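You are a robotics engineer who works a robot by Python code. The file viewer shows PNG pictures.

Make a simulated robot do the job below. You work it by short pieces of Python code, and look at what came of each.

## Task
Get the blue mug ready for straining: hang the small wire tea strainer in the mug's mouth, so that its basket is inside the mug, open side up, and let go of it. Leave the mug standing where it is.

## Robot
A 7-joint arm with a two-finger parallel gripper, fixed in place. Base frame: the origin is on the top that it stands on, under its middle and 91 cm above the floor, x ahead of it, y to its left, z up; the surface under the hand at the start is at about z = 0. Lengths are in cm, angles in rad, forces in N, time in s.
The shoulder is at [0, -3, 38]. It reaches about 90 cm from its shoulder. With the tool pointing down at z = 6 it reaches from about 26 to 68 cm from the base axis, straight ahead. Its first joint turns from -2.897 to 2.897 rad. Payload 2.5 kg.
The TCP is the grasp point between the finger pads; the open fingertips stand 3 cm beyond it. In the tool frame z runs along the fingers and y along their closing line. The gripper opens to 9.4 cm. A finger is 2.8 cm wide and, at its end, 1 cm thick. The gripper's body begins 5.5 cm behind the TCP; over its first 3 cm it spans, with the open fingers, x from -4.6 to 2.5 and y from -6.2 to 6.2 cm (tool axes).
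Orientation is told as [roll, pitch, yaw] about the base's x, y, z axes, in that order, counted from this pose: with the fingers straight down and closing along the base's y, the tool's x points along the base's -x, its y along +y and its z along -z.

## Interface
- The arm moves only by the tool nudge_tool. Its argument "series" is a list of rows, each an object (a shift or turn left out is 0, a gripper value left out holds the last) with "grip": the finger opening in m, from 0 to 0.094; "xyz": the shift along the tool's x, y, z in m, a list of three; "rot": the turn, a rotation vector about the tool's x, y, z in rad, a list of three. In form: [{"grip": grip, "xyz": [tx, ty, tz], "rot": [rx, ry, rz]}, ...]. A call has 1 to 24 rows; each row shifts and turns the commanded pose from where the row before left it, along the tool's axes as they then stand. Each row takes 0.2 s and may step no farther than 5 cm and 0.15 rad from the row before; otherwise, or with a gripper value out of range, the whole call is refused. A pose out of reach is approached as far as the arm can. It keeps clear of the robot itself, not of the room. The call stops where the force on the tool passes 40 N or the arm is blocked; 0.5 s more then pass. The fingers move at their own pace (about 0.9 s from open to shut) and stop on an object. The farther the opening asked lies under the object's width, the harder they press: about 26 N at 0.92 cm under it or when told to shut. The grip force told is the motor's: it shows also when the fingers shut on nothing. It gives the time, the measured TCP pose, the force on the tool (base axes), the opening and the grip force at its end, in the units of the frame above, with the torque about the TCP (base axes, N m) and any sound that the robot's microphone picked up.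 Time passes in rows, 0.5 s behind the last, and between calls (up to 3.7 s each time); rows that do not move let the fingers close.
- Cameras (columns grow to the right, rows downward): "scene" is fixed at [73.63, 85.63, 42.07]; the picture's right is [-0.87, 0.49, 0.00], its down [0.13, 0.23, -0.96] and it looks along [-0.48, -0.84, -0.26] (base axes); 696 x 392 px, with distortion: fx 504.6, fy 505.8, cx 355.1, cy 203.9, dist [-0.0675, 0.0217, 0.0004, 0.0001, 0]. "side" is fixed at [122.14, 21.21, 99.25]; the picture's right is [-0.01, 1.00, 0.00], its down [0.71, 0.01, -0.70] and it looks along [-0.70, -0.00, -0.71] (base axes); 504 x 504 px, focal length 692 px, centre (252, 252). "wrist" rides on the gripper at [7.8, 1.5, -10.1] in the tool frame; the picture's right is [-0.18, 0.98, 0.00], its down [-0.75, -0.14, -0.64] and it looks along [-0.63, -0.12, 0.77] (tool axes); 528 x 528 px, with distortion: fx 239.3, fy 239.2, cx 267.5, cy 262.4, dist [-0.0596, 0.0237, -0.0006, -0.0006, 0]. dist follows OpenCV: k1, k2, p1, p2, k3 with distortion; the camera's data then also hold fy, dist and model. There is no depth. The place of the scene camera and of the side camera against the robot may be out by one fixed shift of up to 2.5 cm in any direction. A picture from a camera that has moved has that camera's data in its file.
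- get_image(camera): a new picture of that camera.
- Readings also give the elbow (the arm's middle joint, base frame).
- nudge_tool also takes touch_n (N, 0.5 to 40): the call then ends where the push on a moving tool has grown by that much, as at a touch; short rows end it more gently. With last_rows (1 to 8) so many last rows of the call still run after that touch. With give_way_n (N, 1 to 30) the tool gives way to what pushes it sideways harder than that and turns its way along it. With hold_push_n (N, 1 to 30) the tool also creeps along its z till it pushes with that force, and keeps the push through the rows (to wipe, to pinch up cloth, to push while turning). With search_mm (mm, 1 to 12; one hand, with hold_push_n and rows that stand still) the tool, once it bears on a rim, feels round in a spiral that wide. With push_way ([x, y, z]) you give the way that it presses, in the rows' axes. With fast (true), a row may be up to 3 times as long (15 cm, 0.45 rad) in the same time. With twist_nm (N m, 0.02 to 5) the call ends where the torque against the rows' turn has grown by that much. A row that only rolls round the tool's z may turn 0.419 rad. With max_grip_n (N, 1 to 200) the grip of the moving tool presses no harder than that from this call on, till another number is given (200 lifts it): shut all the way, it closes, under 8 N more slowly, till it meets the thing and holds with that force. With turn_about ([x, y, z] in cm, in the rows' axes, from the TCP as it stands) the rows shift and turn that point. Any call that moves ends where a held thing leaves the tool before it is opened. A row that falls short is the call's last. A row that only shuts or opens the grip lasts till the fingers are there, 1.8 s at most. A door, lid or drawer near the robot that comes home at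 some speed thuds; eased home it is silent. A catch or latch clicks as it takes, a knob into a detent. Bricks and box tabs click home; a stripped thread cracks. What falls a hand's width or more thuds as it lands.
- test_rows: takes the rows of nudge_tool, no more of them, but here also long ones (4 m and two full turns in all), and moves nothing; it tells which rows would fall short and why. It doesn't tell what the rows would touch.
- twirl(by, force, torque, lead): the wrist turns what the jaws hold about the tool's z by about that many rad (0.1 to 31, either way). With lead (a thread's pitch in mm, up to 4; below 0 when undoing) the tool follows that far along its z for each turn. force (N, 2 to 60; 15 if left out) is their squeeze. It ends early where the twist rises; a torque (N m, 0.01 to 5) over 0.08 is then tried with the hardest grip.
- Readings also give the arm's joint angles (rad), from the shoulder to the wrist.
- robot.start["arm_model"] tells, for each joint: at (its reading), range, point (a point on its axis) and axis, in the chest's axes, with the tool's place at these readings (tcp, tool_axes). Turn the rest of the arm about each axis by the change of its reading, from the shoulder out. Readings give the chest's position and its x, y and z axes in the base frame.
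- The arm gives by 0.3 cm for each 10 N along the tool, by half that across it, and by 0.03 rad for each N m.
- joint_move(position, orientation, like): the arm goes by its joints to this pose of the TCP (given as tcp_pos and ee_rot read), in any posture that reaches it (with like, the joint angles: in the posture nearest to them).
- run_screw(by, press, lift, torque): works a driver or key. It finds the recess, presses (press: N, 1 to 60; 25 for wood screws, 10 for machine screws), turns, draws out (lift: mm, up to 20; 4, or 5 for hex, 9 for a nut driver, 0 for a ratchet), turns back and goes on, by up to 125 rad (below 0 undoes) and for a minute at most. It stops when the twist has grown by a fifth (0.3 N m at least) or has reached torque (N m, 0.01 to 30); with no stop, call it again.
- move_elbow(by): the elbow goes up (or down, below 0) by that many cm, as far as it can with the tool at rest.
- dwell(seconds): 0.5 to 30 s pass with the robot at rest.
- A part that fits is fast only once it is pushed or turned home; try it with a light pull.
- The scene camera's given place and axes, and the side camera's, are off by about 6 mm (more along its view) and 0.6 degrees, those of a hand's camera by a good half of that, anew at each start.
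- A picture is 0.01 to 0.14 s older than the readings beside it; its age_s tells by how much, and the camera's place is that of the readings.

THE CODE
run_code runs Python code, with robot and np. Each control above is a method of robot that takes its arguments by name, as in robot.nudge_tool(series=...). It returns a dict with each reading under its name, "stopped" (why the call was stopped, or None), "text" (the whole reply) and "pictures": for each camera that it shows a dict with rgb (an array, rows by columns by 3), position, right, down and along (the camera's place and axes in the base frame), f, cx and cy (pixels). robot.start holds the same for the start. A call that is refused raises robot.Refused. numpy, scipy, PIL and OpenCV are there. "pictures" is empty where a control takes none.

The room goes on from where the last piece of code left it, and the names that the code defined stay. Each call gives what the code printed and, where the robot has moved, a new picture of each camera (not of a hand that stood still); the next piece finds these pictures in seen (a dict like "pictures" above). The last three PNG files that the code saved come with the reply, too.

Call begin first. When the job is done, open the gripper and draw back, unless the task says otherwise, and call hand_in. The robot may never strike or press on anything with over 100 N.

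Request:
begin()

```text
The code runs in /workdir/runs/start0.
t: 0.0
tcp_pos: [27.61, 45.41, 31.9]
ee_rot: [-0.001, -0.001, 0.001]
contact_force: [-0.7, 0.6, -0.4]
ft_torque: [0.04, 0.03, 0.0]
gripper_width: 9.39
grasp_force: 0.0
joint angles: [-1.016, 0.665, 0.058, 1.405, -0.04, 1.073, 1.08]
elbow: [13.3, 18.77, 64.7]
chest position: [0.05, 0.06, 38.05]
chest axes: [[1.0, 0.0, 0.0], [0.0, 1.0, 0.0], [0.0, 0.0, 1.0]]
at 0 s; pictures: scene, wrist, side
```

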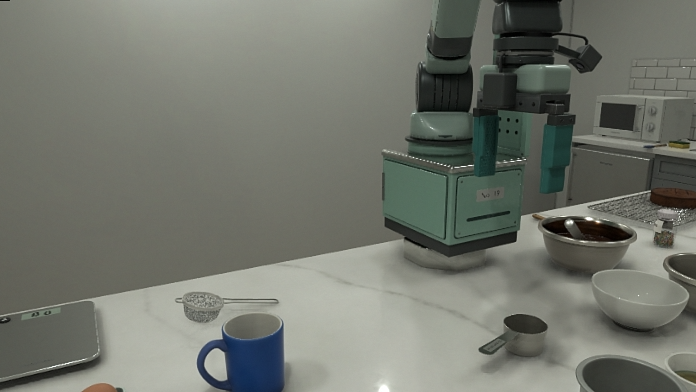

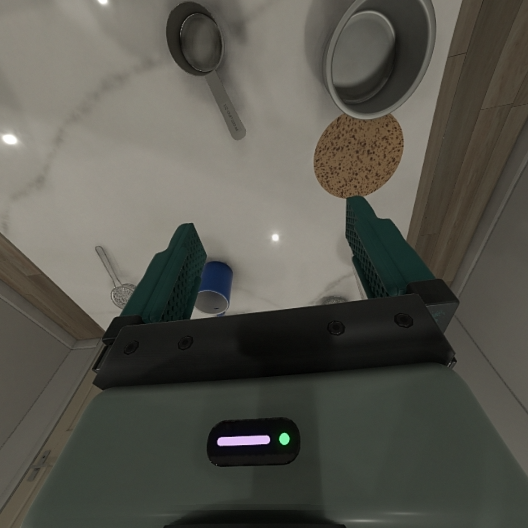

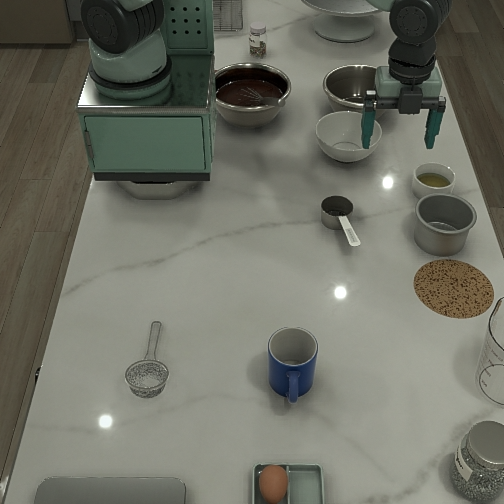

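```python
import cv2, numpy as np
from PIL import Image
print(robot.start.keys())
P=robot.start['pictures']
for k,v in P.items():
    print(k,{a:b for a,b in v.items() if a!='rgb'})
print(robot.start['arm_model'])
def crop(pic,box,s,name):
    im=Image.fromarray(np.asarray(pic['rgb']).astype(np.uint8)).crop(box)
    im=im.resize((im.width*s,im.height*s),Image.BICUBIC); im.save(name)
crop(P['scene'],(160,270,320,392),6,'a.png')
crop(P['side'],(110,305,330,415),5,'b.png')
```

```text
dict_keys(['stopped', 'text', 't', 'tcp_pos', 'ee_rot', 'contact_force', 'ft_torque', 'gripper_width', 'grasp_force', 'joint angles', 'elbow', 'chest position', 'chest axes', 'pictures', 'arm_model'])
scene {'position': array([73.63, 85.63, 42.07]), 'right': array([-0.8698,  0.4933,  0.    ]), 'down': array([ 0.13  ,  0.2291, -0.9647]), 'along': array([-0.4759, -0.8391, -0.2634]), 'f': 504.6, 'cx': 355.1, 'cy': 203.9, 'fy': 505.8, 'dist': array([-0.0675,  0.0217,  0.0004,  0.0001,  0.    ]), 'model': 'radial', 'age_s': 0.12}
wrist {'position': array([19.79, 46.96, 41.85]), 'right': array([ 1.829e-01,  9.831e-01, -8.000e-04]), 'down': array([ 0.7536, -0.1398,  0.6423]), 'along': array([ 0.6314, -0.1181, -0.7664]), 'f': 239.3, 'cx': 267.5, 'cy': 262.4, 'fy': 239.2, 'dist': array([-0.0596,  0.0237, -0.0006, -0.0006,  0.    ]), 'model': 'radial', 'age_s': 0.039}
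side {'position': array([122.14,  21.21,  99.25]), 'right': array([-0.0069,  1.    ,  0.    ]), 'down': array([ 0.7124,  0.005 , -0.7018]), 'along': array([-0.7017, -0.0049, -0.7124]), 'f': 692.4, 'cx': 252.0, 'cy': 252.0, 'age_s': 0.118}
{'at': [-1.01578, 0.66427, 0.05742, 1.40586, -0.04032, 1.07268, 1.08036], 'range': [[-2.86234, 2.86234], [-1.46608, 2.05949], [-2.56563, 2.56563], [0.03491, 2.56563], [-2.86234, 2.86234], [-2.00713, 2.00713], [-3.00197, 3.00197]], 'point': [[0.0, -3.0, -11.0], [0.0, -3.0, 0.0], [3.56, 2.75, 8.64], [13.24, 18.76, 26.5], [18.5, 28.3, 24.82], [27.63, 45.39, 14.28], [27.63, 45.39, 7.28]], 'axis': [[0.0, 0.0, -1.0], [-0.8499, 0.5269, 0.0], [0.3248, 0.524, 0.7874], [-0.8723, 0.4876, 0.0354], [0.4138, 0.7749, -0.4778], [-0.8821, 0.471, 0.0], [0.0, 0.0, -1.0]], 'slides': [False, False, False, False, False, False, False], 'tcp': [27.63, 45.39, -6.22], 'tool_axes': [[-1.0, 0.0, 0.0], [0.0, 1.0, 0.0], [0.0, 0.0, -1.0]]}
at 0 s; pictures: a.png, b.png
```

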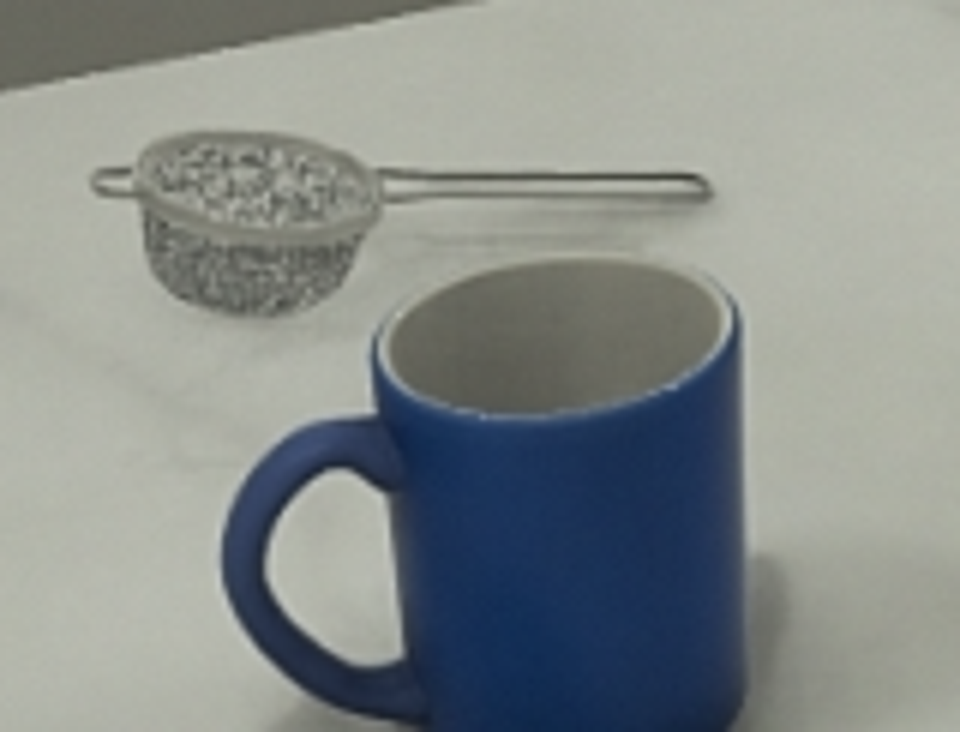

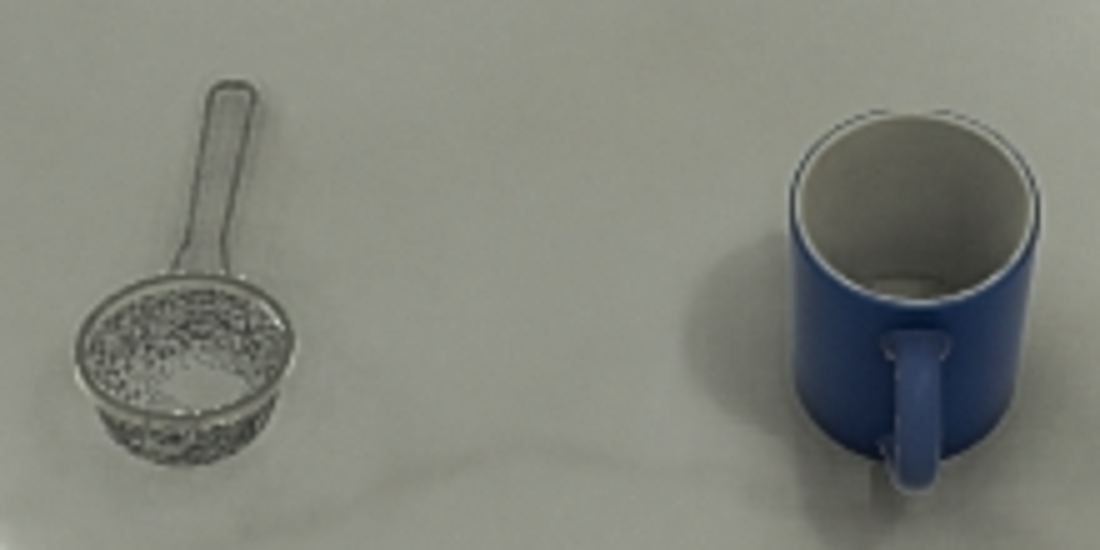

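```python
from scipy.spatial.transform import Rotation as Rot
from scipy.optimize import least_squares
np.set_printoptions(precision=3,suppress=True)
def Kd(p):
    K=np.array([[p['f'],0,p['cx']],[0,p.get('fy',p['f']),p['cy']],[0,0,1.]])
    return K,np.array(p.get('dist',np.zeros(5)),float)
def Rc(p): return np.array([p['right'],p['down'],p['along']],float)
def ray(p,uv):
    K,d=Kd(p)
    n=cv2.undistortPoints(np.array([[uv]],float),K,d)[0,0]
    v=Rc(p).T@np.array([n[0],n[1],1]); return np.array(p['position'],float),v/np.linalg.norm(v)
def proj(p,X):
    K,d=Kd(p); X=np.atleast_2d(X).astype(float)
    Xc=(X-p['position'])@Rc(p).T
    return cv2.projectPoints(Xc,np.zeros(3),np.zeros(3),K,d)[0][:,0]
def onz(p,uv,z):
    o,v=ray(p,uv); return o+v*(z-o[2])/v[2]
def tri(obs):
    A=np.zeros((3,3));b=np.zeros(3);rs=[]
    for p,uv in obs:
        o,v=ray(p,uv);M=np.eye(3)-np.outer(v,v);A+=M;b+=M@o;rs.append((M,o))
    X=np.linalg.solve(A,b)
    return X,[round(float(np.linalg.norm(M@(X-o))),2) for M,o in rs]
S=P['scene'];D=P['side']
print('mug rim',tri([(S,(160+557/6,270+337/6)),(D,(110+916/5,305+205/5))]))
print('str rim',tri([(S,(160+260/6,270+186/6)),(D,(110+186/5,305+346/5))]))
print('handle end',tri([(S,(160+708/6,270+186/6)),(D,(110+233/5,305+83/5))]))
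R0=np.diag([-1.,1,-1])
def Rtool(e): return Rot.from_euler('xyz',e).as_matrix()@R0
cur=robot.start
def plan(pos,R,frm=None,step=3.0,rstep=0.1,grip=None):
    p0=np.array((frm or cur)['tcp_pos'],float);Ra=Rtool((frm or cur)['ee_rot'])
    pos=np.array(pos,float)
    rv=Rot.from_matrix(Ra.T@R).as_rotvec()
    n=int(max(1,np.ceil(np.linalg.norm(pos-p0)/step),np.ceil(np.linalg.norm(rv)/rstep)))
    rows=[];Rk=Ra
    for i in range(n):
        r={'xyz':list(Rk.T@(pos-p0)/n/100),'rot':list(rv/n)}
        if grip is not None:r['grip']=grip
        rows.append(r);Rk=Rk@Rot.from_rotvec(rv/n).as_matrix()
    return rows
def show(r):
    print({k:r.get(k) for k in ['stopped','t','tcp_pos','ee_rot','contact_force','ft_torque','gripper_width','grasp_force','joint angles']})
def go(pos,R,step=3.0,rstep=0.1,grip=None,**kw):
    global cur
    rows=plan(pos,R,step=step,rstep=rstep,grip=grip)
    for i in range(0,len(rows),24):
        cur=robot.nudge_tool(series=rows[i:i+24],**kw)
        if cur['stopped']:break
    show(cur);return cur
```

```text
mug rim (array([55.623, 27.375,  9.6  ]), [0.55, 0.55])
str rim (array([56.906,  3.518,  3.314]), [0.6, 0.6])
handle end (array([43.142,  3.277, -0.032]), [0.61, 0.61])
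at 0 s; pictures: none, as the robot has not moved
```

```python
views=[]
def snap(cam='wrist'):
    r=robot.get_image(camera=cam); p=r['pictures'][cam]; p['tcp']=np.array(cur['tcp_pos']);p['ee']=np.array(cur['ee_rot']); return p
go([56,26,24],Rtool([0,0,0]))
views.append(snap())
crop(views[-1],(0,0,528,400),2,'a.png')
```

```text
{'stopped': None, 't': 2.9, 'tcp_pos': [55.92, 26.0, 23.8], 'ee_rot': [0.001, 0.004, 0.0], 'contact_force': [0.7, 0.9, 0.1], 'ft_torque': [0.0, -0.01, 0.01], 'gripper_width': 9.39, 'grasp_force': 0.0, 'joint angles': [-0.463, 0.974, 0.035, 1.061, -0.03, 1.11, 0.494]}
at 3 s; pictures: scene, wrist, side, a.png
```

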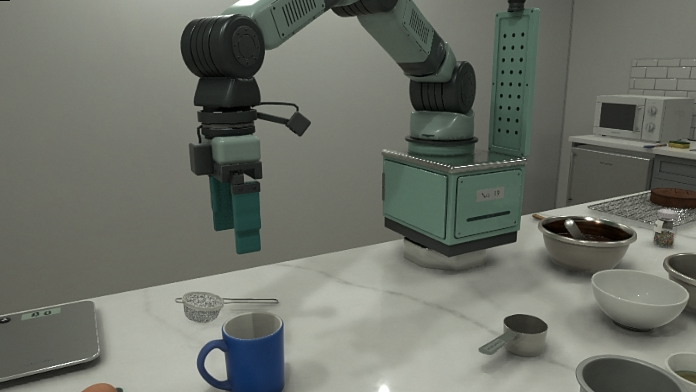

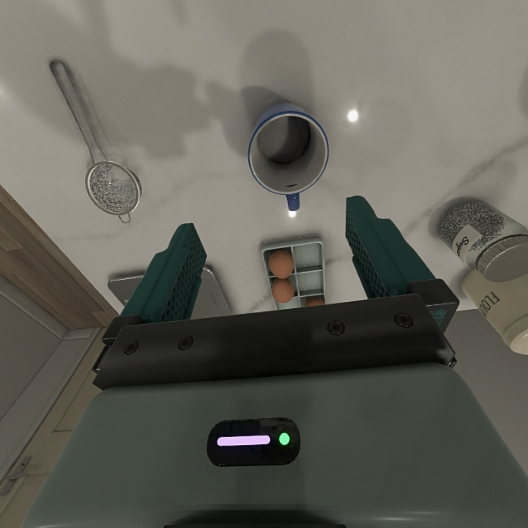

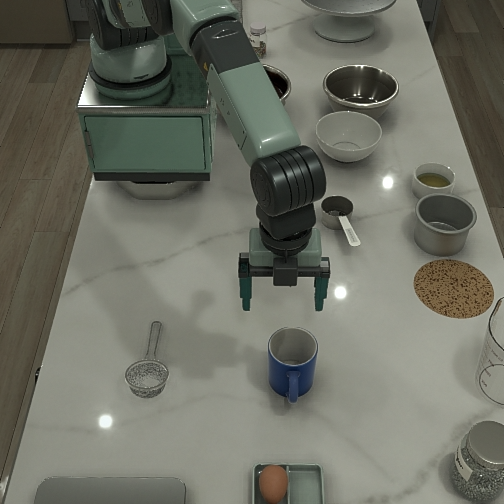

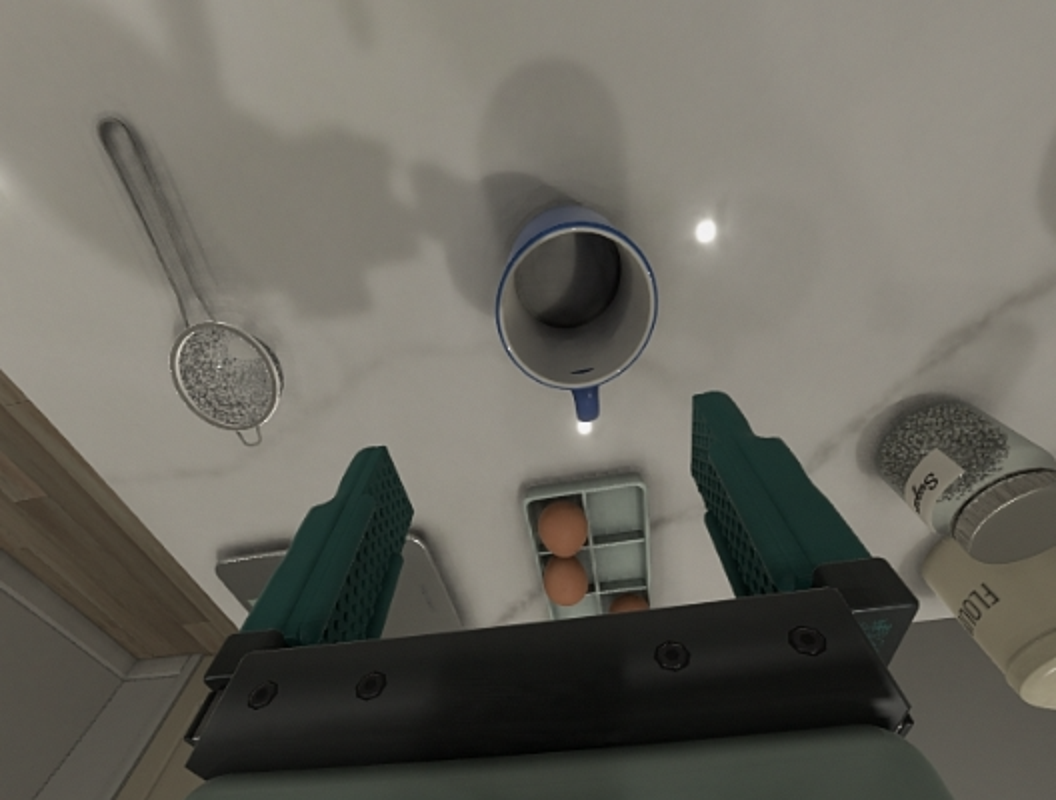

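```python
go([52,15,18],Rtool([0,0,0])); views.append(snap())
go([53,3.3,11],Rtool([0,0,0])); views.append(snap())
crop(views[1],(0,0,528,400),2,'a.png')
crop(views[2],(130,0,400,300),4,'b.png')
```

```text
{'stopped': None, 't': 4.4, 'tcp_pos': [51.96, 14.75, 18.27], 'ee_rot': [0.003, 0.001, -0.001], 'contact_force': [0.2, 0.3, 0.5], 'ft_torque': [-0.02, 0.02, 0.01], 'gripper_width': 9.39, 'grasp_force': 0.2, 'joint angles': [-0.307, 0.845, 0.033, 1.532, -0.035, 0.764, 0.354]}
{'stopped': None, 't': 5.9, 'tcp_pos': [53.27, 3.45, 10.63], 'ee_rot': [-0.002, -0.008, 0.001], 'contact_force': [0.0, 0.9, 0.3], 'ft_torque': [-0.03, 0.02, 0.0], 'gripper_width': 9.39, 'grasp_force': 0.1, 'joint angles': [-0.098, 0.962, 0.035, 1.58, -0.058, 0.595, 0.164]}
at 6 s; pictures: scene, wrist, side, a.png, b.png
```

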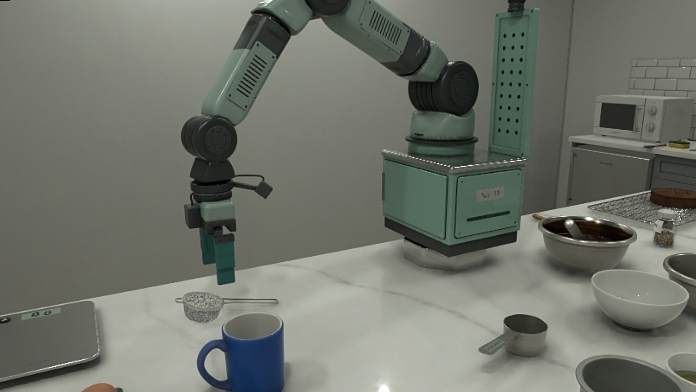

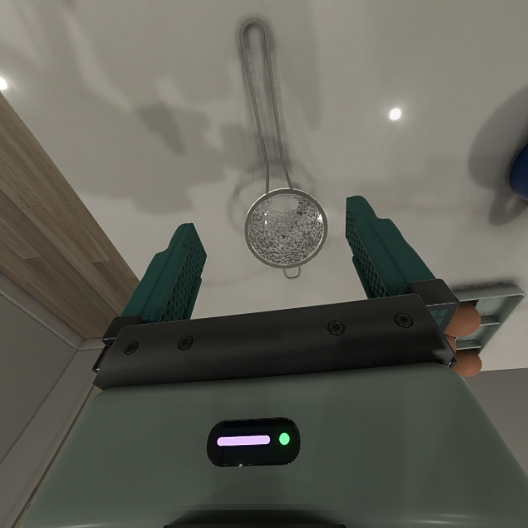

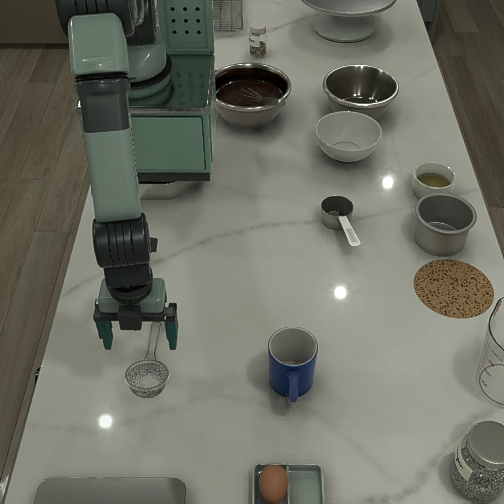

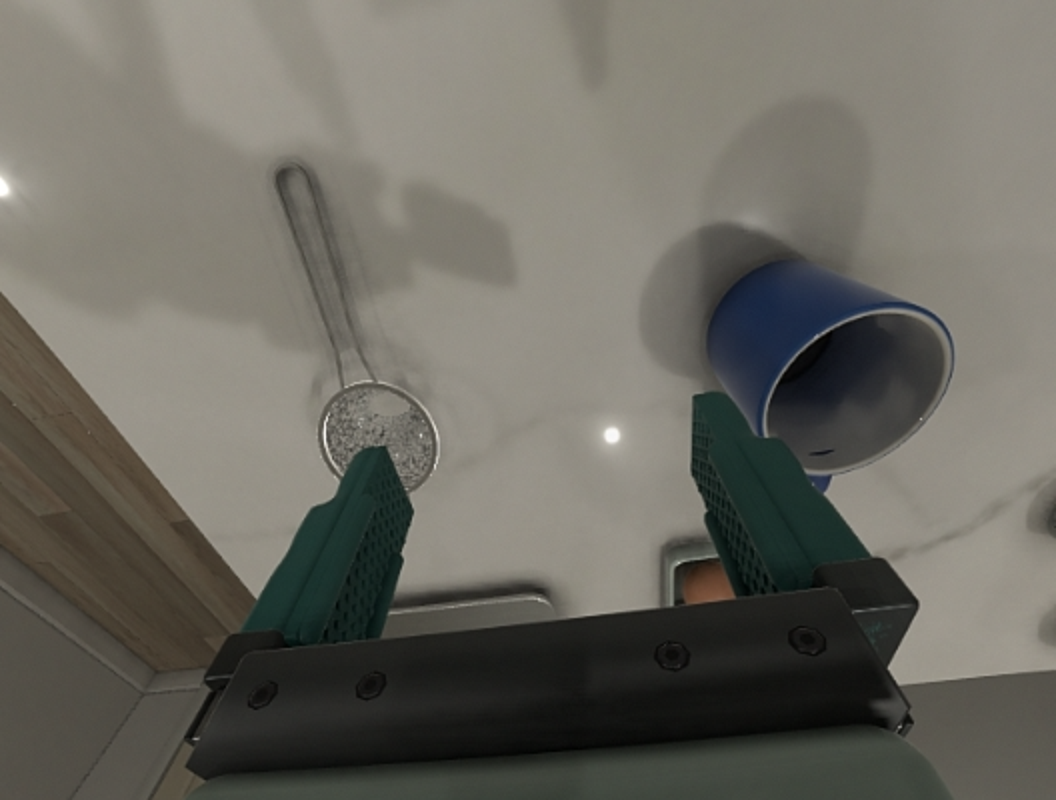

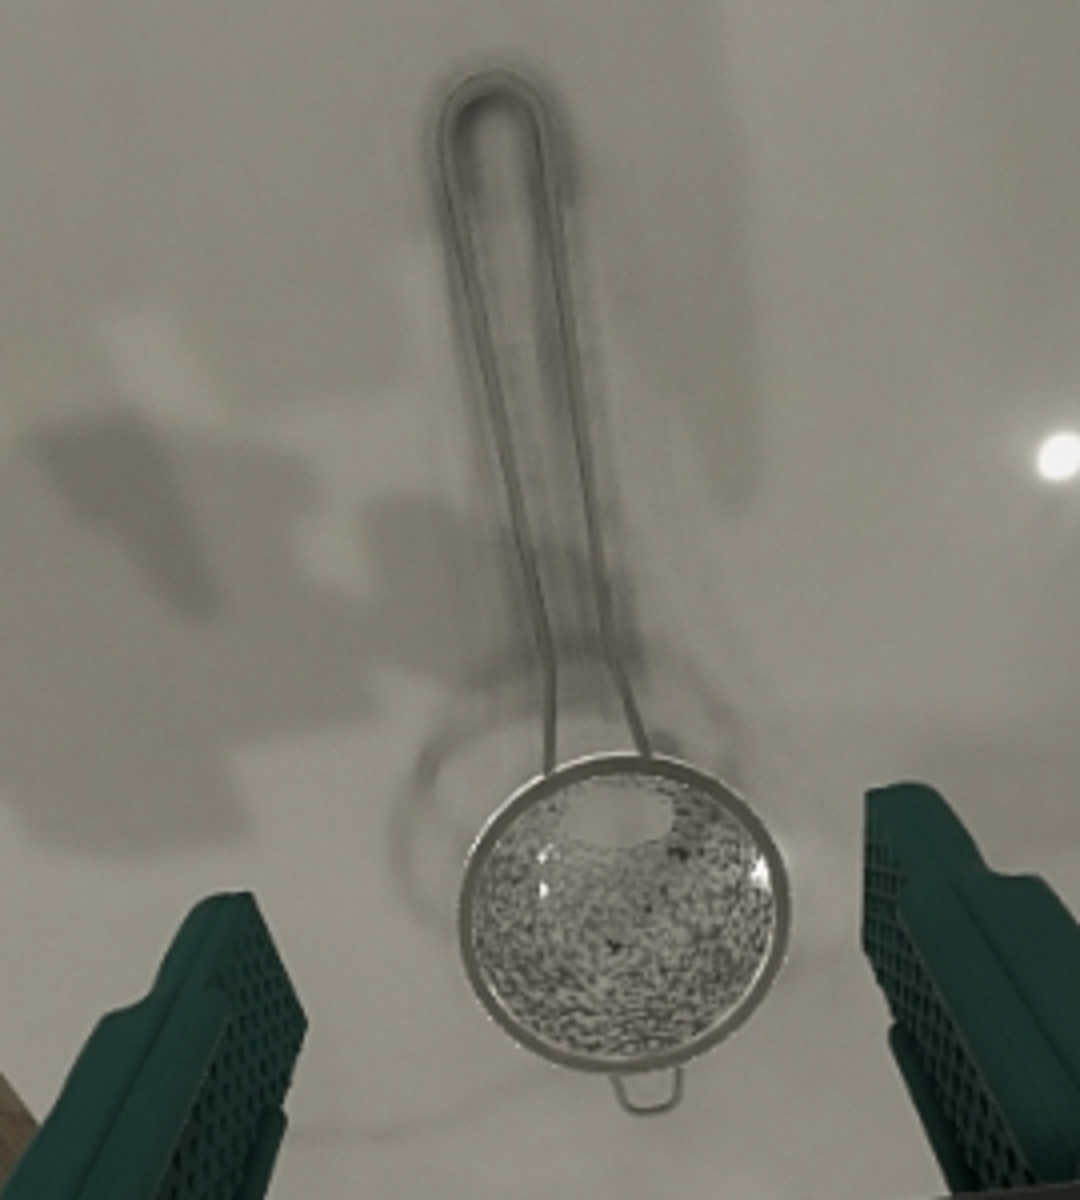

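```python
cur=robot.dwell(seconds=0.5); show(cur)
views.append(snap())
for v in views: print(v['position'],v['tcp'],v['ee'],v['age_s'])
crop(views[0],(30,45,170,235),6,'a.png')
crop(views[0],(235,90,345,220),8,'b.png')
crop(views[3],(230,150,345,290),8,'c.png')
```

```text
{'stopped': None, 't': 6.4, 'tcp_pos': [53.29, 3.43, 10.64], 'ee_rot': [-0.004, -0.008, 0.001], 'contact_force': [0.0, 0.2, 0.3], 'ft_torque': [0.03, 0.04, -0.01], 'gripper_width': 9.39, 'grasp_force': 0.1, 'joint angles': [-0.098, 0.962, 0.035, 1.578, -0.058, 0.595, 0.164]}
[48.07 27.49 33.84] [55.92 26.   23.8 ] [0.001 0.004 0.   ] 0.026
[44.18 16.17 28.3 ] [51.96 14.75 18.27] [ 0.003  0.001 -0.001] 0.046
[45.45  4.86 20.82] [53.27  3.45 10.63] [-0.002 -0.008  0.001] 0.039
[45.46  4.86 20.83] [53.29  3.43 10.64] [-0.004 -0.008  0.001] 0.047
at 6 s; pictures: scene, wrist, side, a.png, b.png, c.png
```

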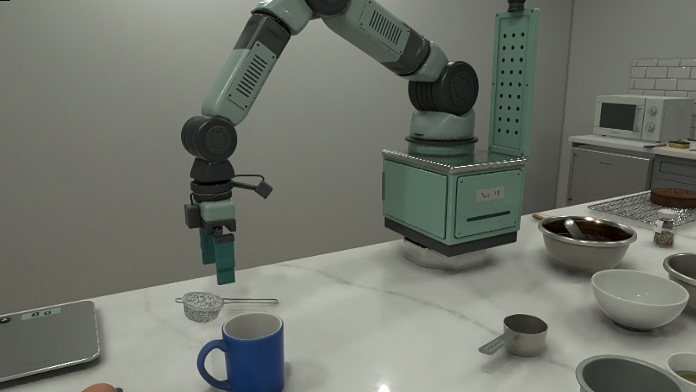

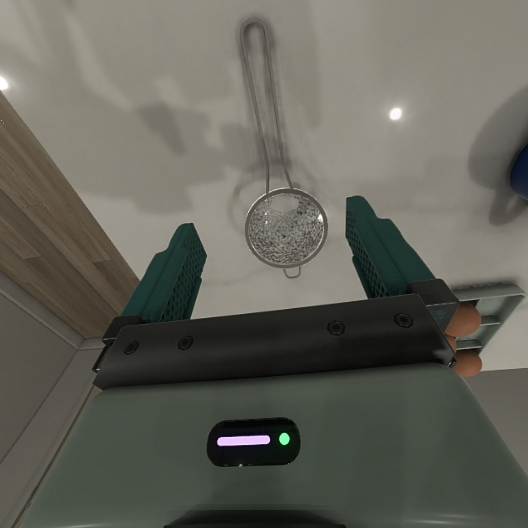

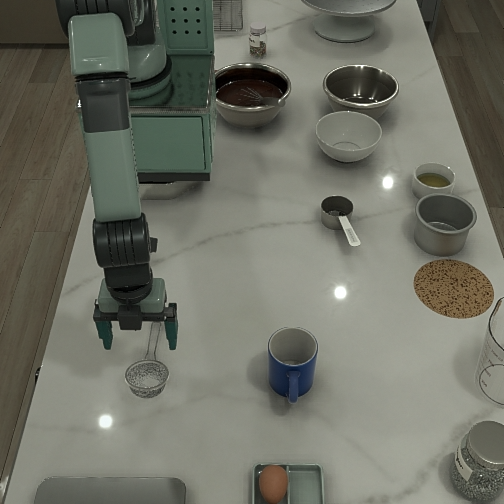

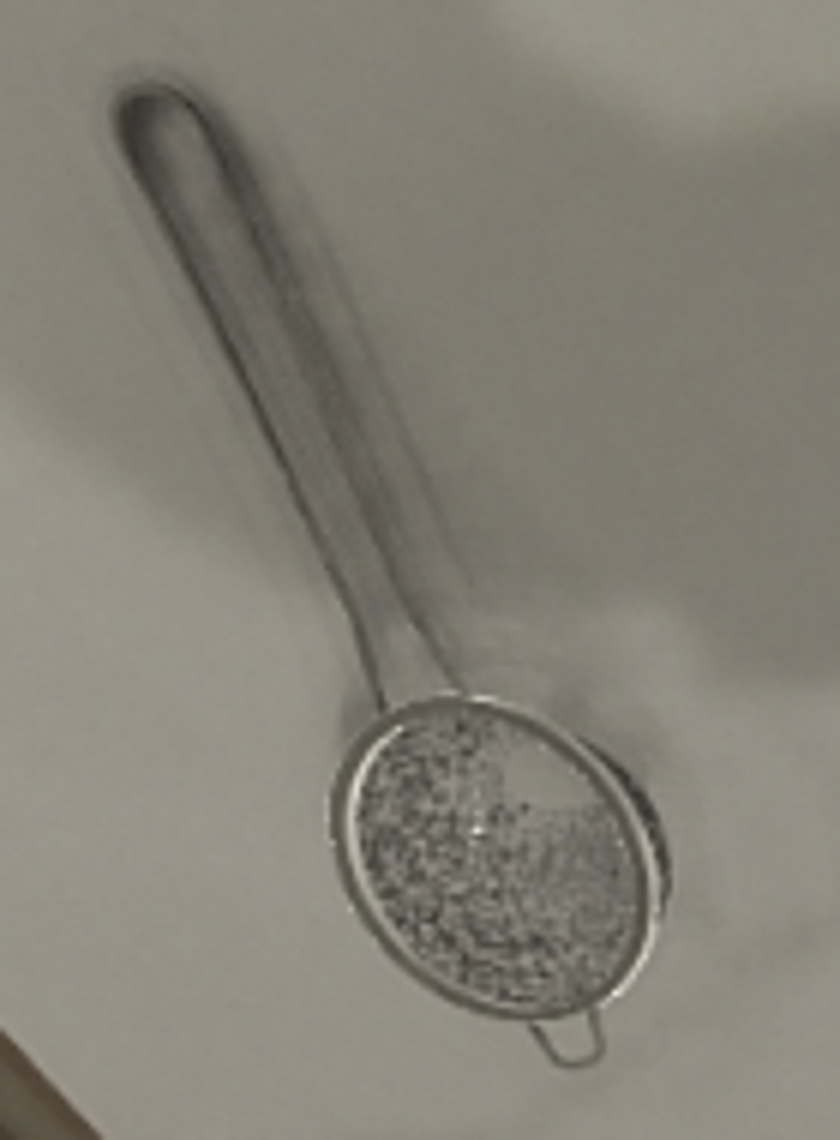

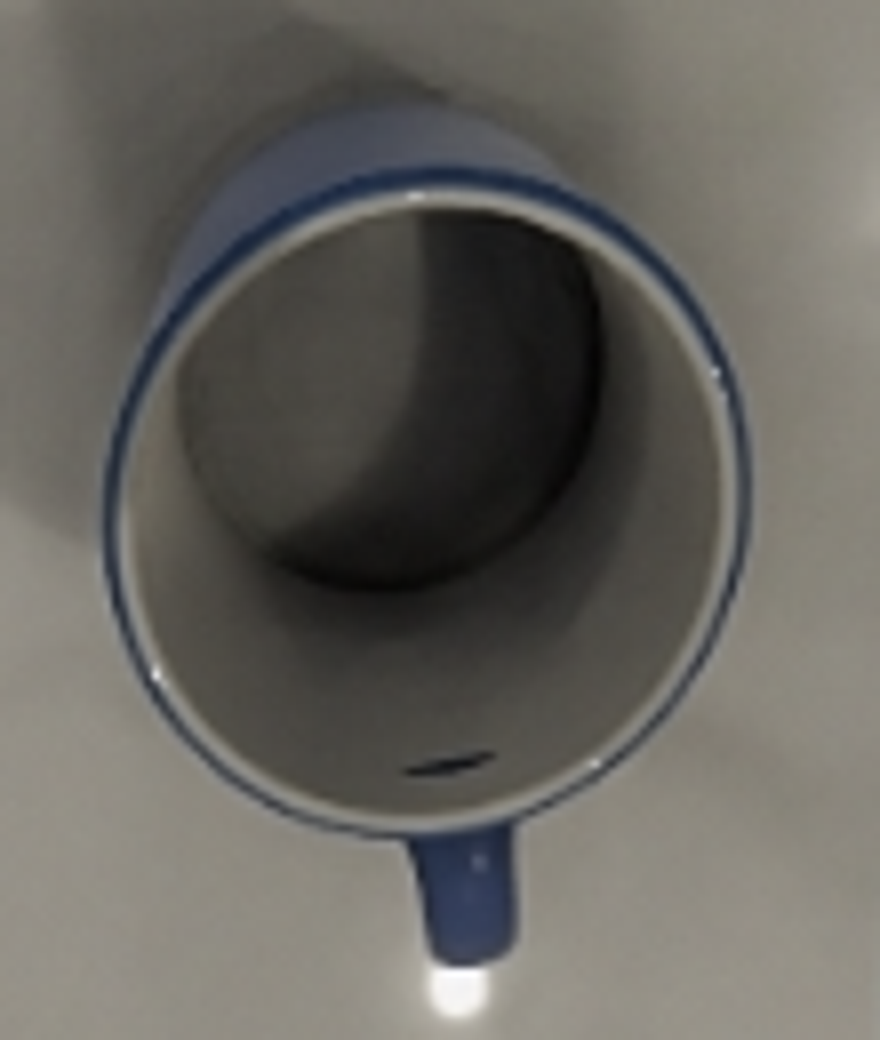

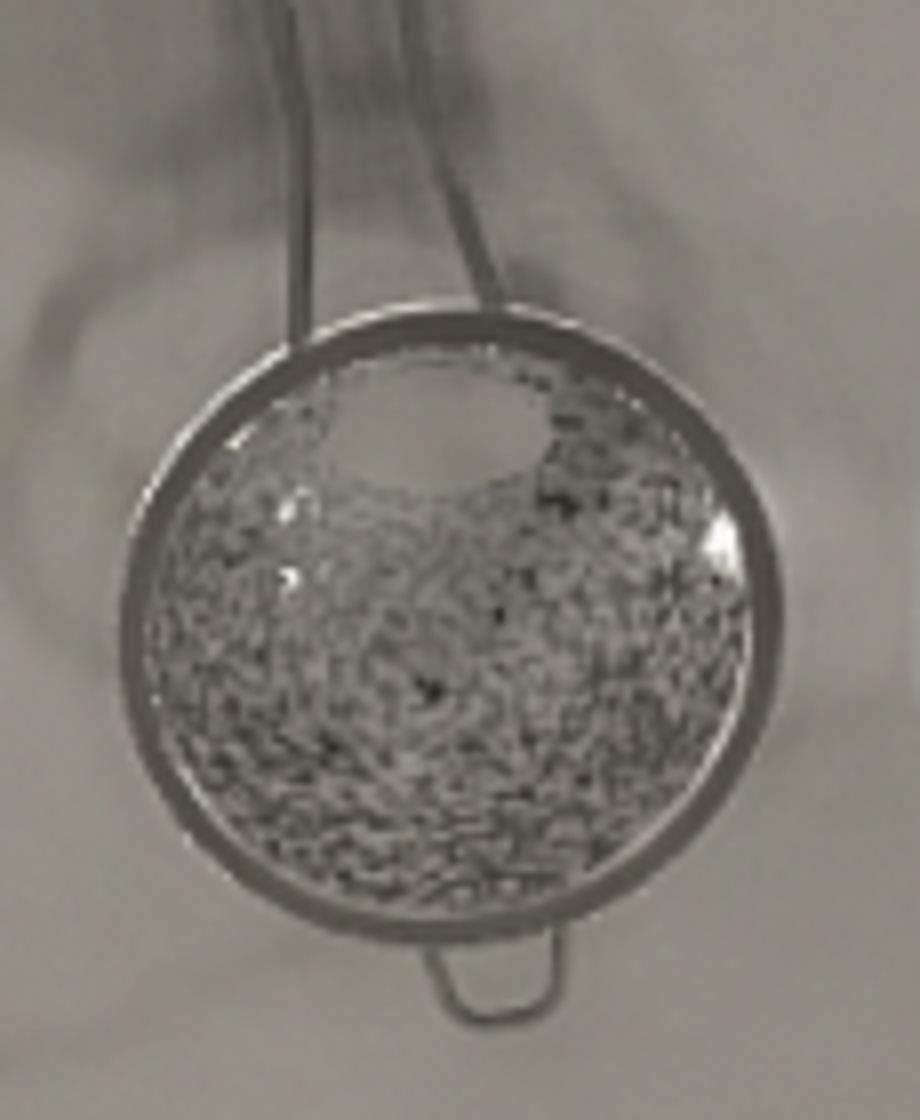

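```python
def px(o,s,pts): return [(o[0]+x/s-0.5,o[1]+y/s-0.5) for x,y in pts]
V0,V1,V2,V3=views
a=lambda *p:px((30,45),6,p); c=lambda *p:px((230,150),8,p); b2=lambda *p:px((130,0),4,p); b1=lambda *p:px((0,0),2,p)
print('lip',tri([(V0,a((578,1063))[0]),(V3,c((505,1020))[0])]))
print('rootL',tri([(V0,a((384,708))[0]),(V3,c((299,345))[0]),(V1,b1((343,387))[0])]))
print('rootR',tri([(V0,a((460,692))[0]),(V3,c((492,305))[0]),(V1,b1((375,379))[0])]))
print('kneeL',tri([(V0,a((350,610))[0]),(V3,c((298,125))[0])]))
print('kneeR',tri([(V0,a((408,608))[0]),(V3,c((420,110))[0])]))
print('end',tri([(V0,a((148,85))[0]),(V2,b2((492,80))[0]),(V1,b1((290,164))[0])]))
def fitcirc(obs,x0,tilt=True):
    def res(x):
        C=x[:3];r=x[3];n=np.array([x[4],x[5],1.]) if tilt else np.array([0,0,1.]);n/=np.linalg.norm(n);out=[]
        for p,pts in obs:
            for uv in pts:
                o,v=ray(p,uv);X=o+v*((C-o)@n)/(v@n);out.append(np.linalg.norm(X-C)-r)
        return np.array(out)
    s=least_squares(res,x0);return s.x,np.abs(s.fun).max()
so=[(V3,c((120,650),(160,480),(300,340),(450,299),(600,330),(720,425),(785,610),(740,770),(620,890),(430,945),(280,900),(170,800))),
    (V0,a((328,830),(350,745),(440,690),(540,712),(620,780),(665,890),(640,970),(540,1022),(440,995),(360,920)))]
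print('strainer',fitcirc(so,[57,3.5,3.3,3.3,-.2,0]))
m=lambda *p:px((235,90),8,p)
mo=[(V0,m((122,520),(170,350),(300,225),(440,188),(580,220),(690,330),(737,490),(700,650),(590,775),(410,830),(260,790),(160,680))),
    (V1,b1((763,420),(785,370),(830,327),(890,307),(935,319),(951,355),(935,405),(890,450),(825,474)))]
print('mug',fitcirc(mo,[55.6,27.4,9.6,3.9,0,0],False))
crop(V1,(345,120,490,255),8,'a.png')
```

```text
lip (array([61.259,  4.356,  4.361]), [0.2, 0.2])
rootL (array([53.359,  3.283,  2.222]), [0.27, 0.27, 0.1])
rootR (array([53.307,  5.261,  2.263]), [0.17, 0.23, 0.1])
kneeL (array([51.434,  3.647,  1.749]), [0.17, 0.17])
kneeR (array([51.61 ,  4.821,  1.599]), [0.11, 0.11])
end (array([42.94 ,  4.258, -0.618]), [0.12, 0.11, 0.08])
strainer (array([56.795,  4.422,  3.048,  3.628, -0.288,  0.127]), np.float64(0.2610221806395421))
mug (array([55.347, 28.212,  9.289,  3.8  ,  0.   ,  0.   ]), np.float64(0.14525016281958258))
at 6 s; pictures: a.png
```

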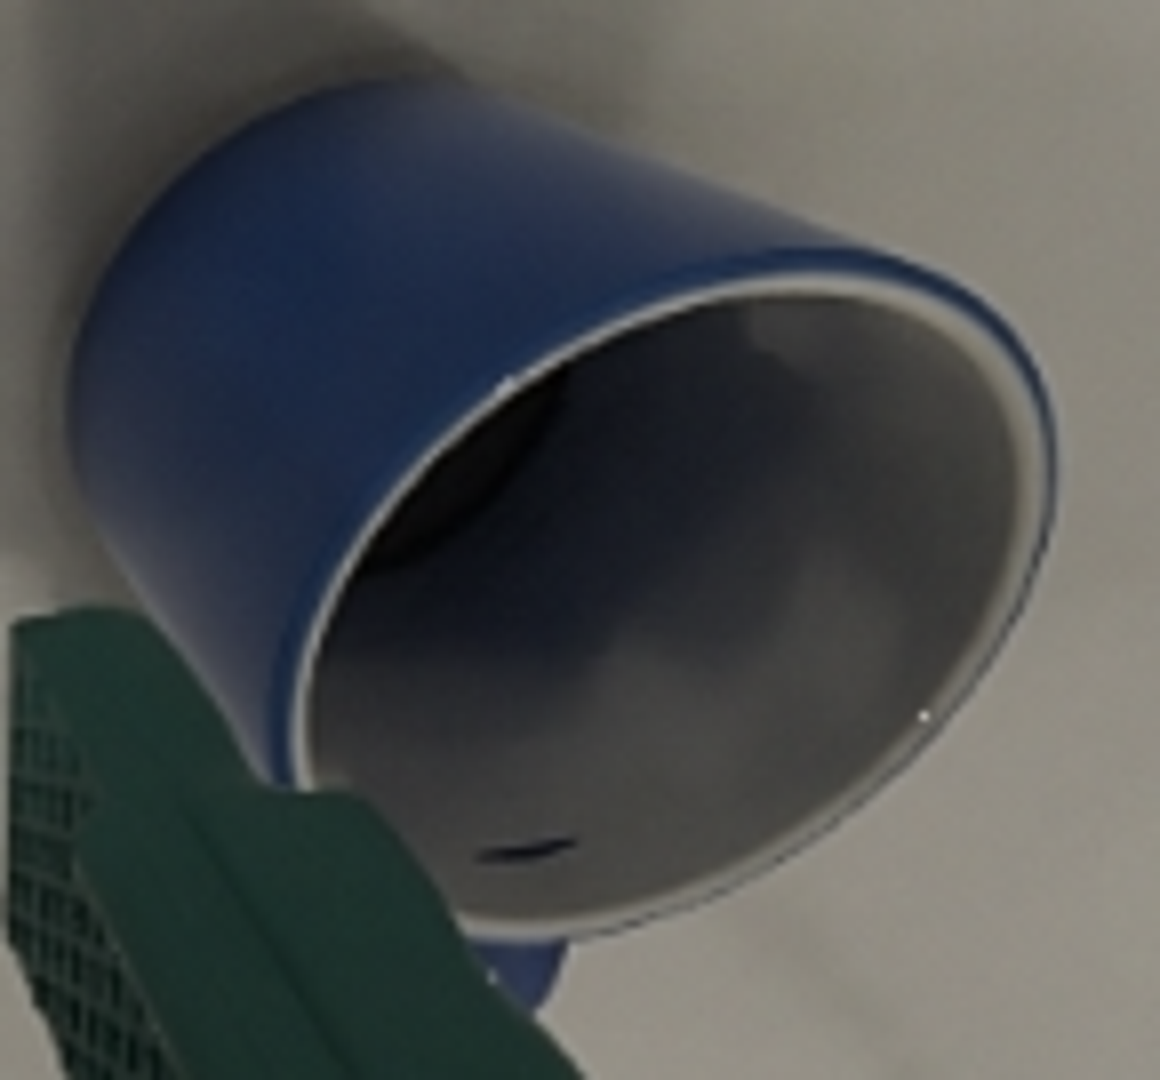

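```python
go([51,8,12],Rtool([0,0,0.9]),step=2); cur=robot.dwell(seconds=0.5); views.append(snap())
go([51,0,12],Rtool([0,0,-0.9]),step=2); cur=robot.dwell(seconds=0.5); views.append(snap())
V4,V5=views[4:6]
keys=np.array([[61.26,4.36,4.36],[42.94,4.26,-.6],[56.8,0.8,3],[56.8,8,3]])
boxes={}
for n,v in (('a',V4),('b',V5)):
    q=proj(v,keys); box=tuple(int(x) for x in np.r_[q.min(0)-25,q.max(0)+25]); boxes[n]=box; print(box)
    crop(v,box,5,n+'.png')
```

```text
{'stopped': None, 't': 8.6, 'tcp_pos': [50.9, 8.15, 12.14], 'ee_rot': [0.003, -0.001, 0.896], 'contact_force': [0.0, 1.1, 0.6], 'ft_torque': [0.05, 0.0, 0.0], 'gripper_width': 9.39, 'grasp_force': 0.1, 'joint angles': [-0.047, 0.923, 0.241, 1.648, -0.332, 0.611, -0.428]}
{'stopped': None, 't': 13.0, 'tcp_pos': [51.09, -0.15, 12.0], 'ee_rot': [-0.006, 0.004, -0.898], 'contact_force': [0.1, 0.4, -0.4], 'ft_torque': [-0.02, 0.0, -0.02], 'gripper_width': 9.39, 'grasp_force': 0.1, 'joint angles': [-0.178, 0.902, -0.171, 1.686, 0.246, 0.578, 0.759]}
(129, 29, 324, 272)
(175, 45, 428, 233)
at 14 s; pictures: scene, wrist, side, a.png, b.png
```

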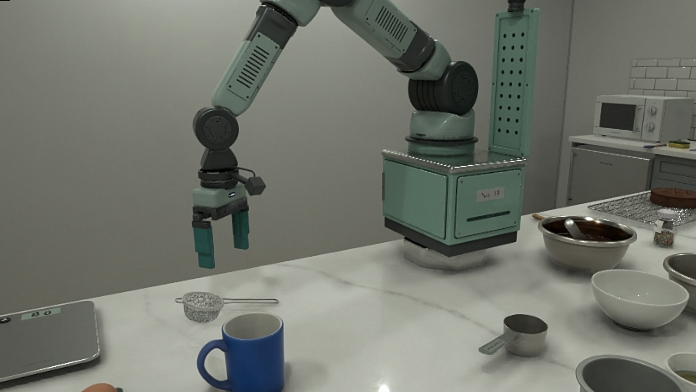

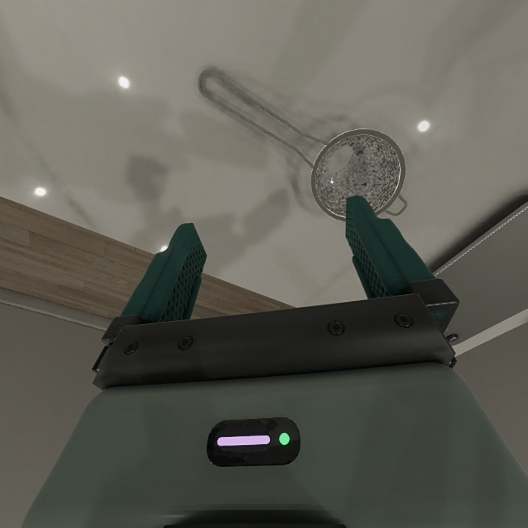

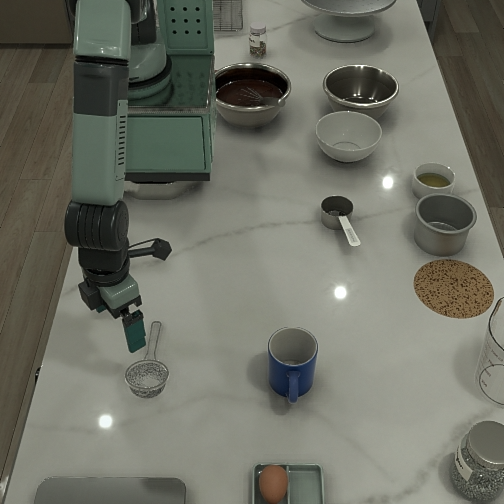

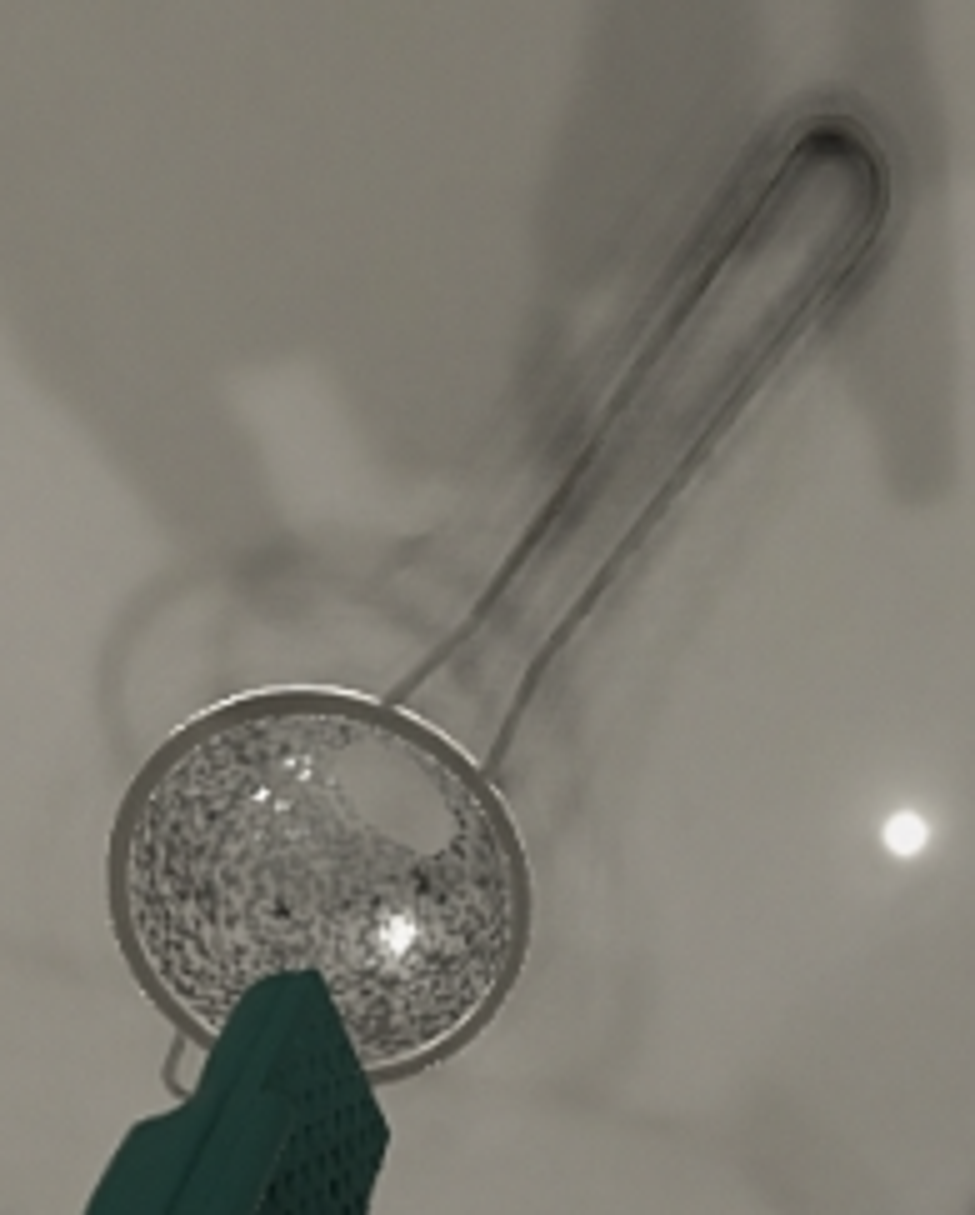

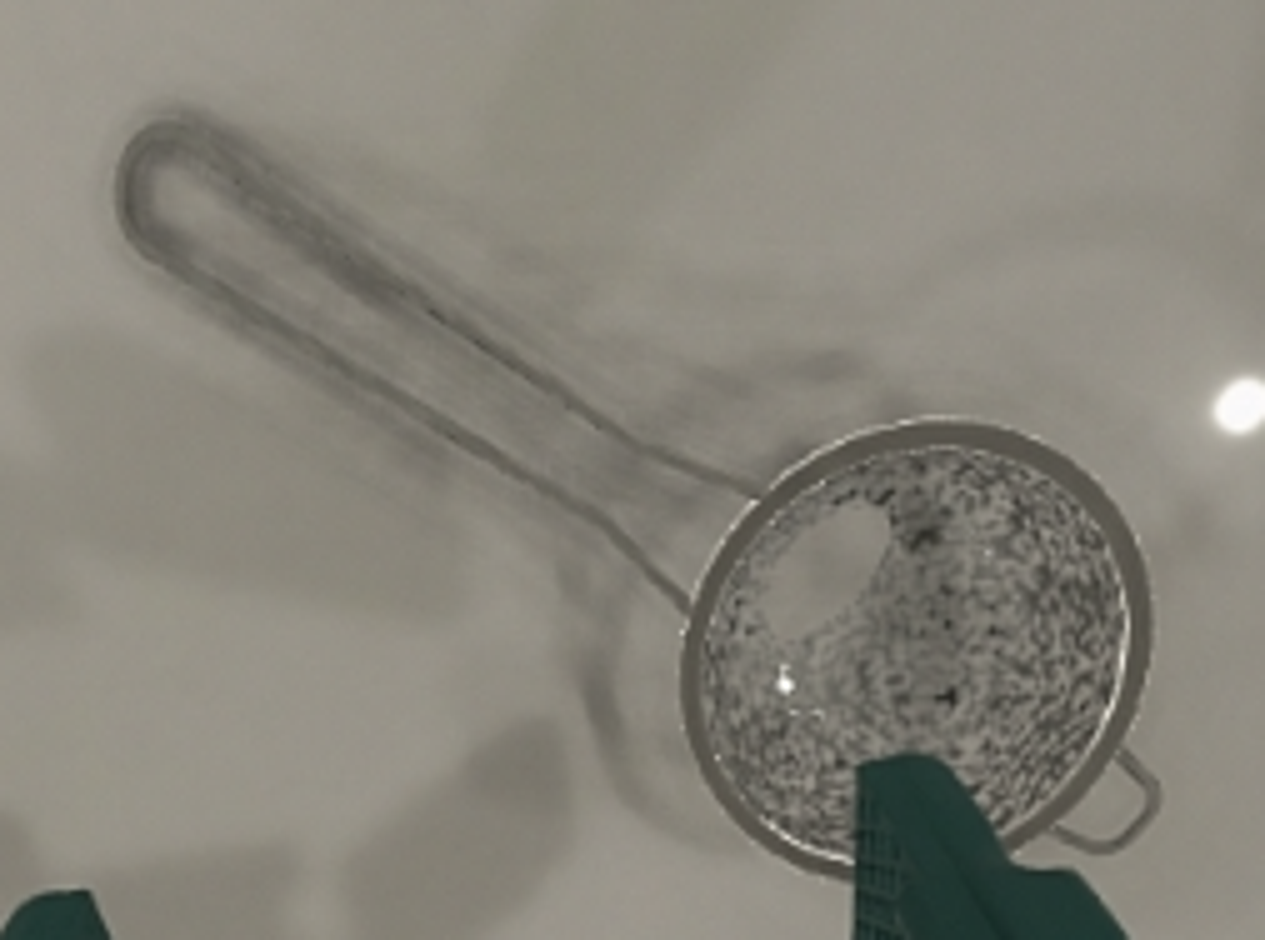

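```python
d4=lambda *p:px((129,29),5,p); d5=lambda *p:px((175,45),5,p); e1=lambda *p:px((345,120),8,p)
OBS={'lip':[(V0,a((578,1063))[0]),(V3,c((505,1020))[0]),(V5,d5((1135,830))[0])],
'rootL':[(V0,a((384,708))[0]),(V3,c((299,345))[0]),(V1,b1((343,387))[0]),(V4,d4((390,703))[0]),(V5,d5((688,608))[0])],
'rootR':[(V0,a((460,692))[0]),(V3,c((492,305))[0]),(V1,b1((375,379))[0]),(V4,d4((487,773))[0]),(V5,d5((758,494))[0])],
'kneeL':[(V0,a((350,610))[0]),(V3,c((298,125))[0]),(V4,d4((470,625))[0]),(V5,d5((598,520))[0])],
'kneeR':[(V0,a((408,608))[0]),(V3,c((420,110))[0]),(V4,d4((533,672))[0]),(V5,d5((642,449))[0])],
'end':[(V0,a((148,85))[0]),(V2,b2((492,80))[0]),(V1,b1((290,164))[0]),(V4,d4((862,137))[0]),(V5,d5((135,148))[0])]}
def corr(p,x):
    q=dict(p);R=Rc(p)
    q['position']=np.array(p['position'])+R.T@x[:3]
    Rn=Rot.from_rotvec(x[3:6]).as_matrix()@R
    q['right'],q['down'],q['along']=Rn
    return q
names=list(OBS)
def res(x):
    out=[]
    for i,n in enumerate(names):
        for p,uv in OBS[n]: out+=list((proj(corr(p,x),x[6+3*i:9+3*i])[0]-uv)/0.8)
    return np.r_[out,x[:3]/0.25,x[3:6]/0.005]
s=least_squares(res,np.r_[np.zeros(6),np.concatenate([tri(OBS[n])[0] for n in names])])
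CX=s.x[:6];print(CX,np.sqrt(np.mean(s.fun**2)))
LM={n:s.x[6+3*i:9+3*i] for i,n in enumerate(names)};print(LM)
so2=so+[(V4,d4((108,875),(160,745),(310,683),(440,730),(530,900),(490,1020),(400,1080),(140,985))),(V5,d5((680,680),(730,525),(830,440),(940,414),(1080,470),(1153,630),(1100,775),(780,850)))]
print(fitcirc([(corr(p,CX),q) for p,q in so2],[57,3.5,3.3,3.3,-.2,0]))
mo=[mo[0],(V1,e1((292,740),(330,590),(430,448),(600,326),(800,272),(960,310),(1042,460),(1000,610),(880,775),(700,895),(530,935)))]
print(fitcirc([(corr(p,CX),q) for p,q in mo],[55.6,27.4,9.6,3.9,0,0],False))
# finger tips (inner, camera-side corners) check
pc=corr(V3,CX);Rt=Rtool(V3['ee'])
for sy in(-1,1):
  for sx in (1.4,-1.4): print(sy,sx,proj(pc,V3['tcp']+Rt@np.array([sx,sy*4.7,3])))
```

```text
[ 0.001 -0.322 -0.226  0.006 -0.     0.012] 0.8331941339023008
{'lip': array([61.119,  4.322,  4.427]), 'rootL': array([53.188,  3.245,  2.489]), 'rootR': array([53.14,  5.17,  2.42]), 'kneeL': array([51.305,  3.582,  2.076]), 'kneeR': array([51.395,  4.765,  1.874]), 'end': array([42.807,  4.135, -0.395])}
(array([56.608,  4.35 ,  3.174,  3.629, -0.267,  0.108]), np.float64(0.14655722324917386))
(array([55.05 , 28.161,  9.137,  3.816,  0.   ,  0.   ]), np.float64(0.06549612176892916))
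-1 1.4 [[192.209 219.738]]
-1 -1.4 [[206.82  253.836]]
1 1.4 [[343.279 196.194]]
1 -1.4 [[342.314 235.221]]
at 14 s; pictures: none, as the robot has not moved
```

```python
Rg=Rtool([0,-0.262,0.01]); print(Rg)
G=np.array([49.5,4.2,1.42])   # point on the handle
zt=Rg[:,2]
go([48.5,4.2,11],Rg,step=2,grip=0.04)
go(G-zt*4.5,Rg,step=1.0)
cur=robot.dwell(seconds=0.5);show(cur)
v=snap();crop(v,(170,110,390,330),5,'a.png')
crop(snap('scene'),(160,240,320,340),6,'b.png')
```

```text
[[-0.966 -0.01   0.259]
 [-0.01   1.     0.003]
 [-0.259  0.    -0.966]]
{'stopped': None, 't': 16.0, 'tcp_pos': [48.53, 4.38, 10.98], 'ee_rot': [-0.002, -0.266, 0.01], 'contact_force': [0.1, 0.2, 0.1], 'ft_torque': [0.0, 0.01, 0.01], 'gripper_width': 4.07, 'grasp_force': 0.0, 'joint angles': [-0.209, 0.827, -0.052, 1.974, -0.101, 0.08, 0.269]}
{'stopped': None, 't': 17.6, 'tcp_pos': [48.31, 4.05, 5.65], 'ee_rot': [-0.001, -0.266, 0.008], 'contact_force': [-0.2, -0.3, 0.1], 'ft_torque': [-0.01, 0.05, 0.03], 'gripper_width': 4.07, 'grasp_force': 0.1, 'joint angles': [-0.209, 0.958, -0.059, 1.941, -0.096, -0.017, 0.271]}
{'stopped': None, 't': 18.1, 'tcp_pos': [48.32, 4.07, 5.67], 'ee_rot': [-0.001, -0.266, 0.008], 'contact_force': [0.1, 0.3, 0.2], 'ft_torque': [-0.01, -0.02, -0.02], 'gripper_width': 4.07, 'grasp_force': 0.0, 'joint angles': [-0.209, 0.958, -0.059, 1.941, -0.096, -0.017, 0.271]}
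at 18 s; pictures: scene, wrist, side, a.png, b.png
```

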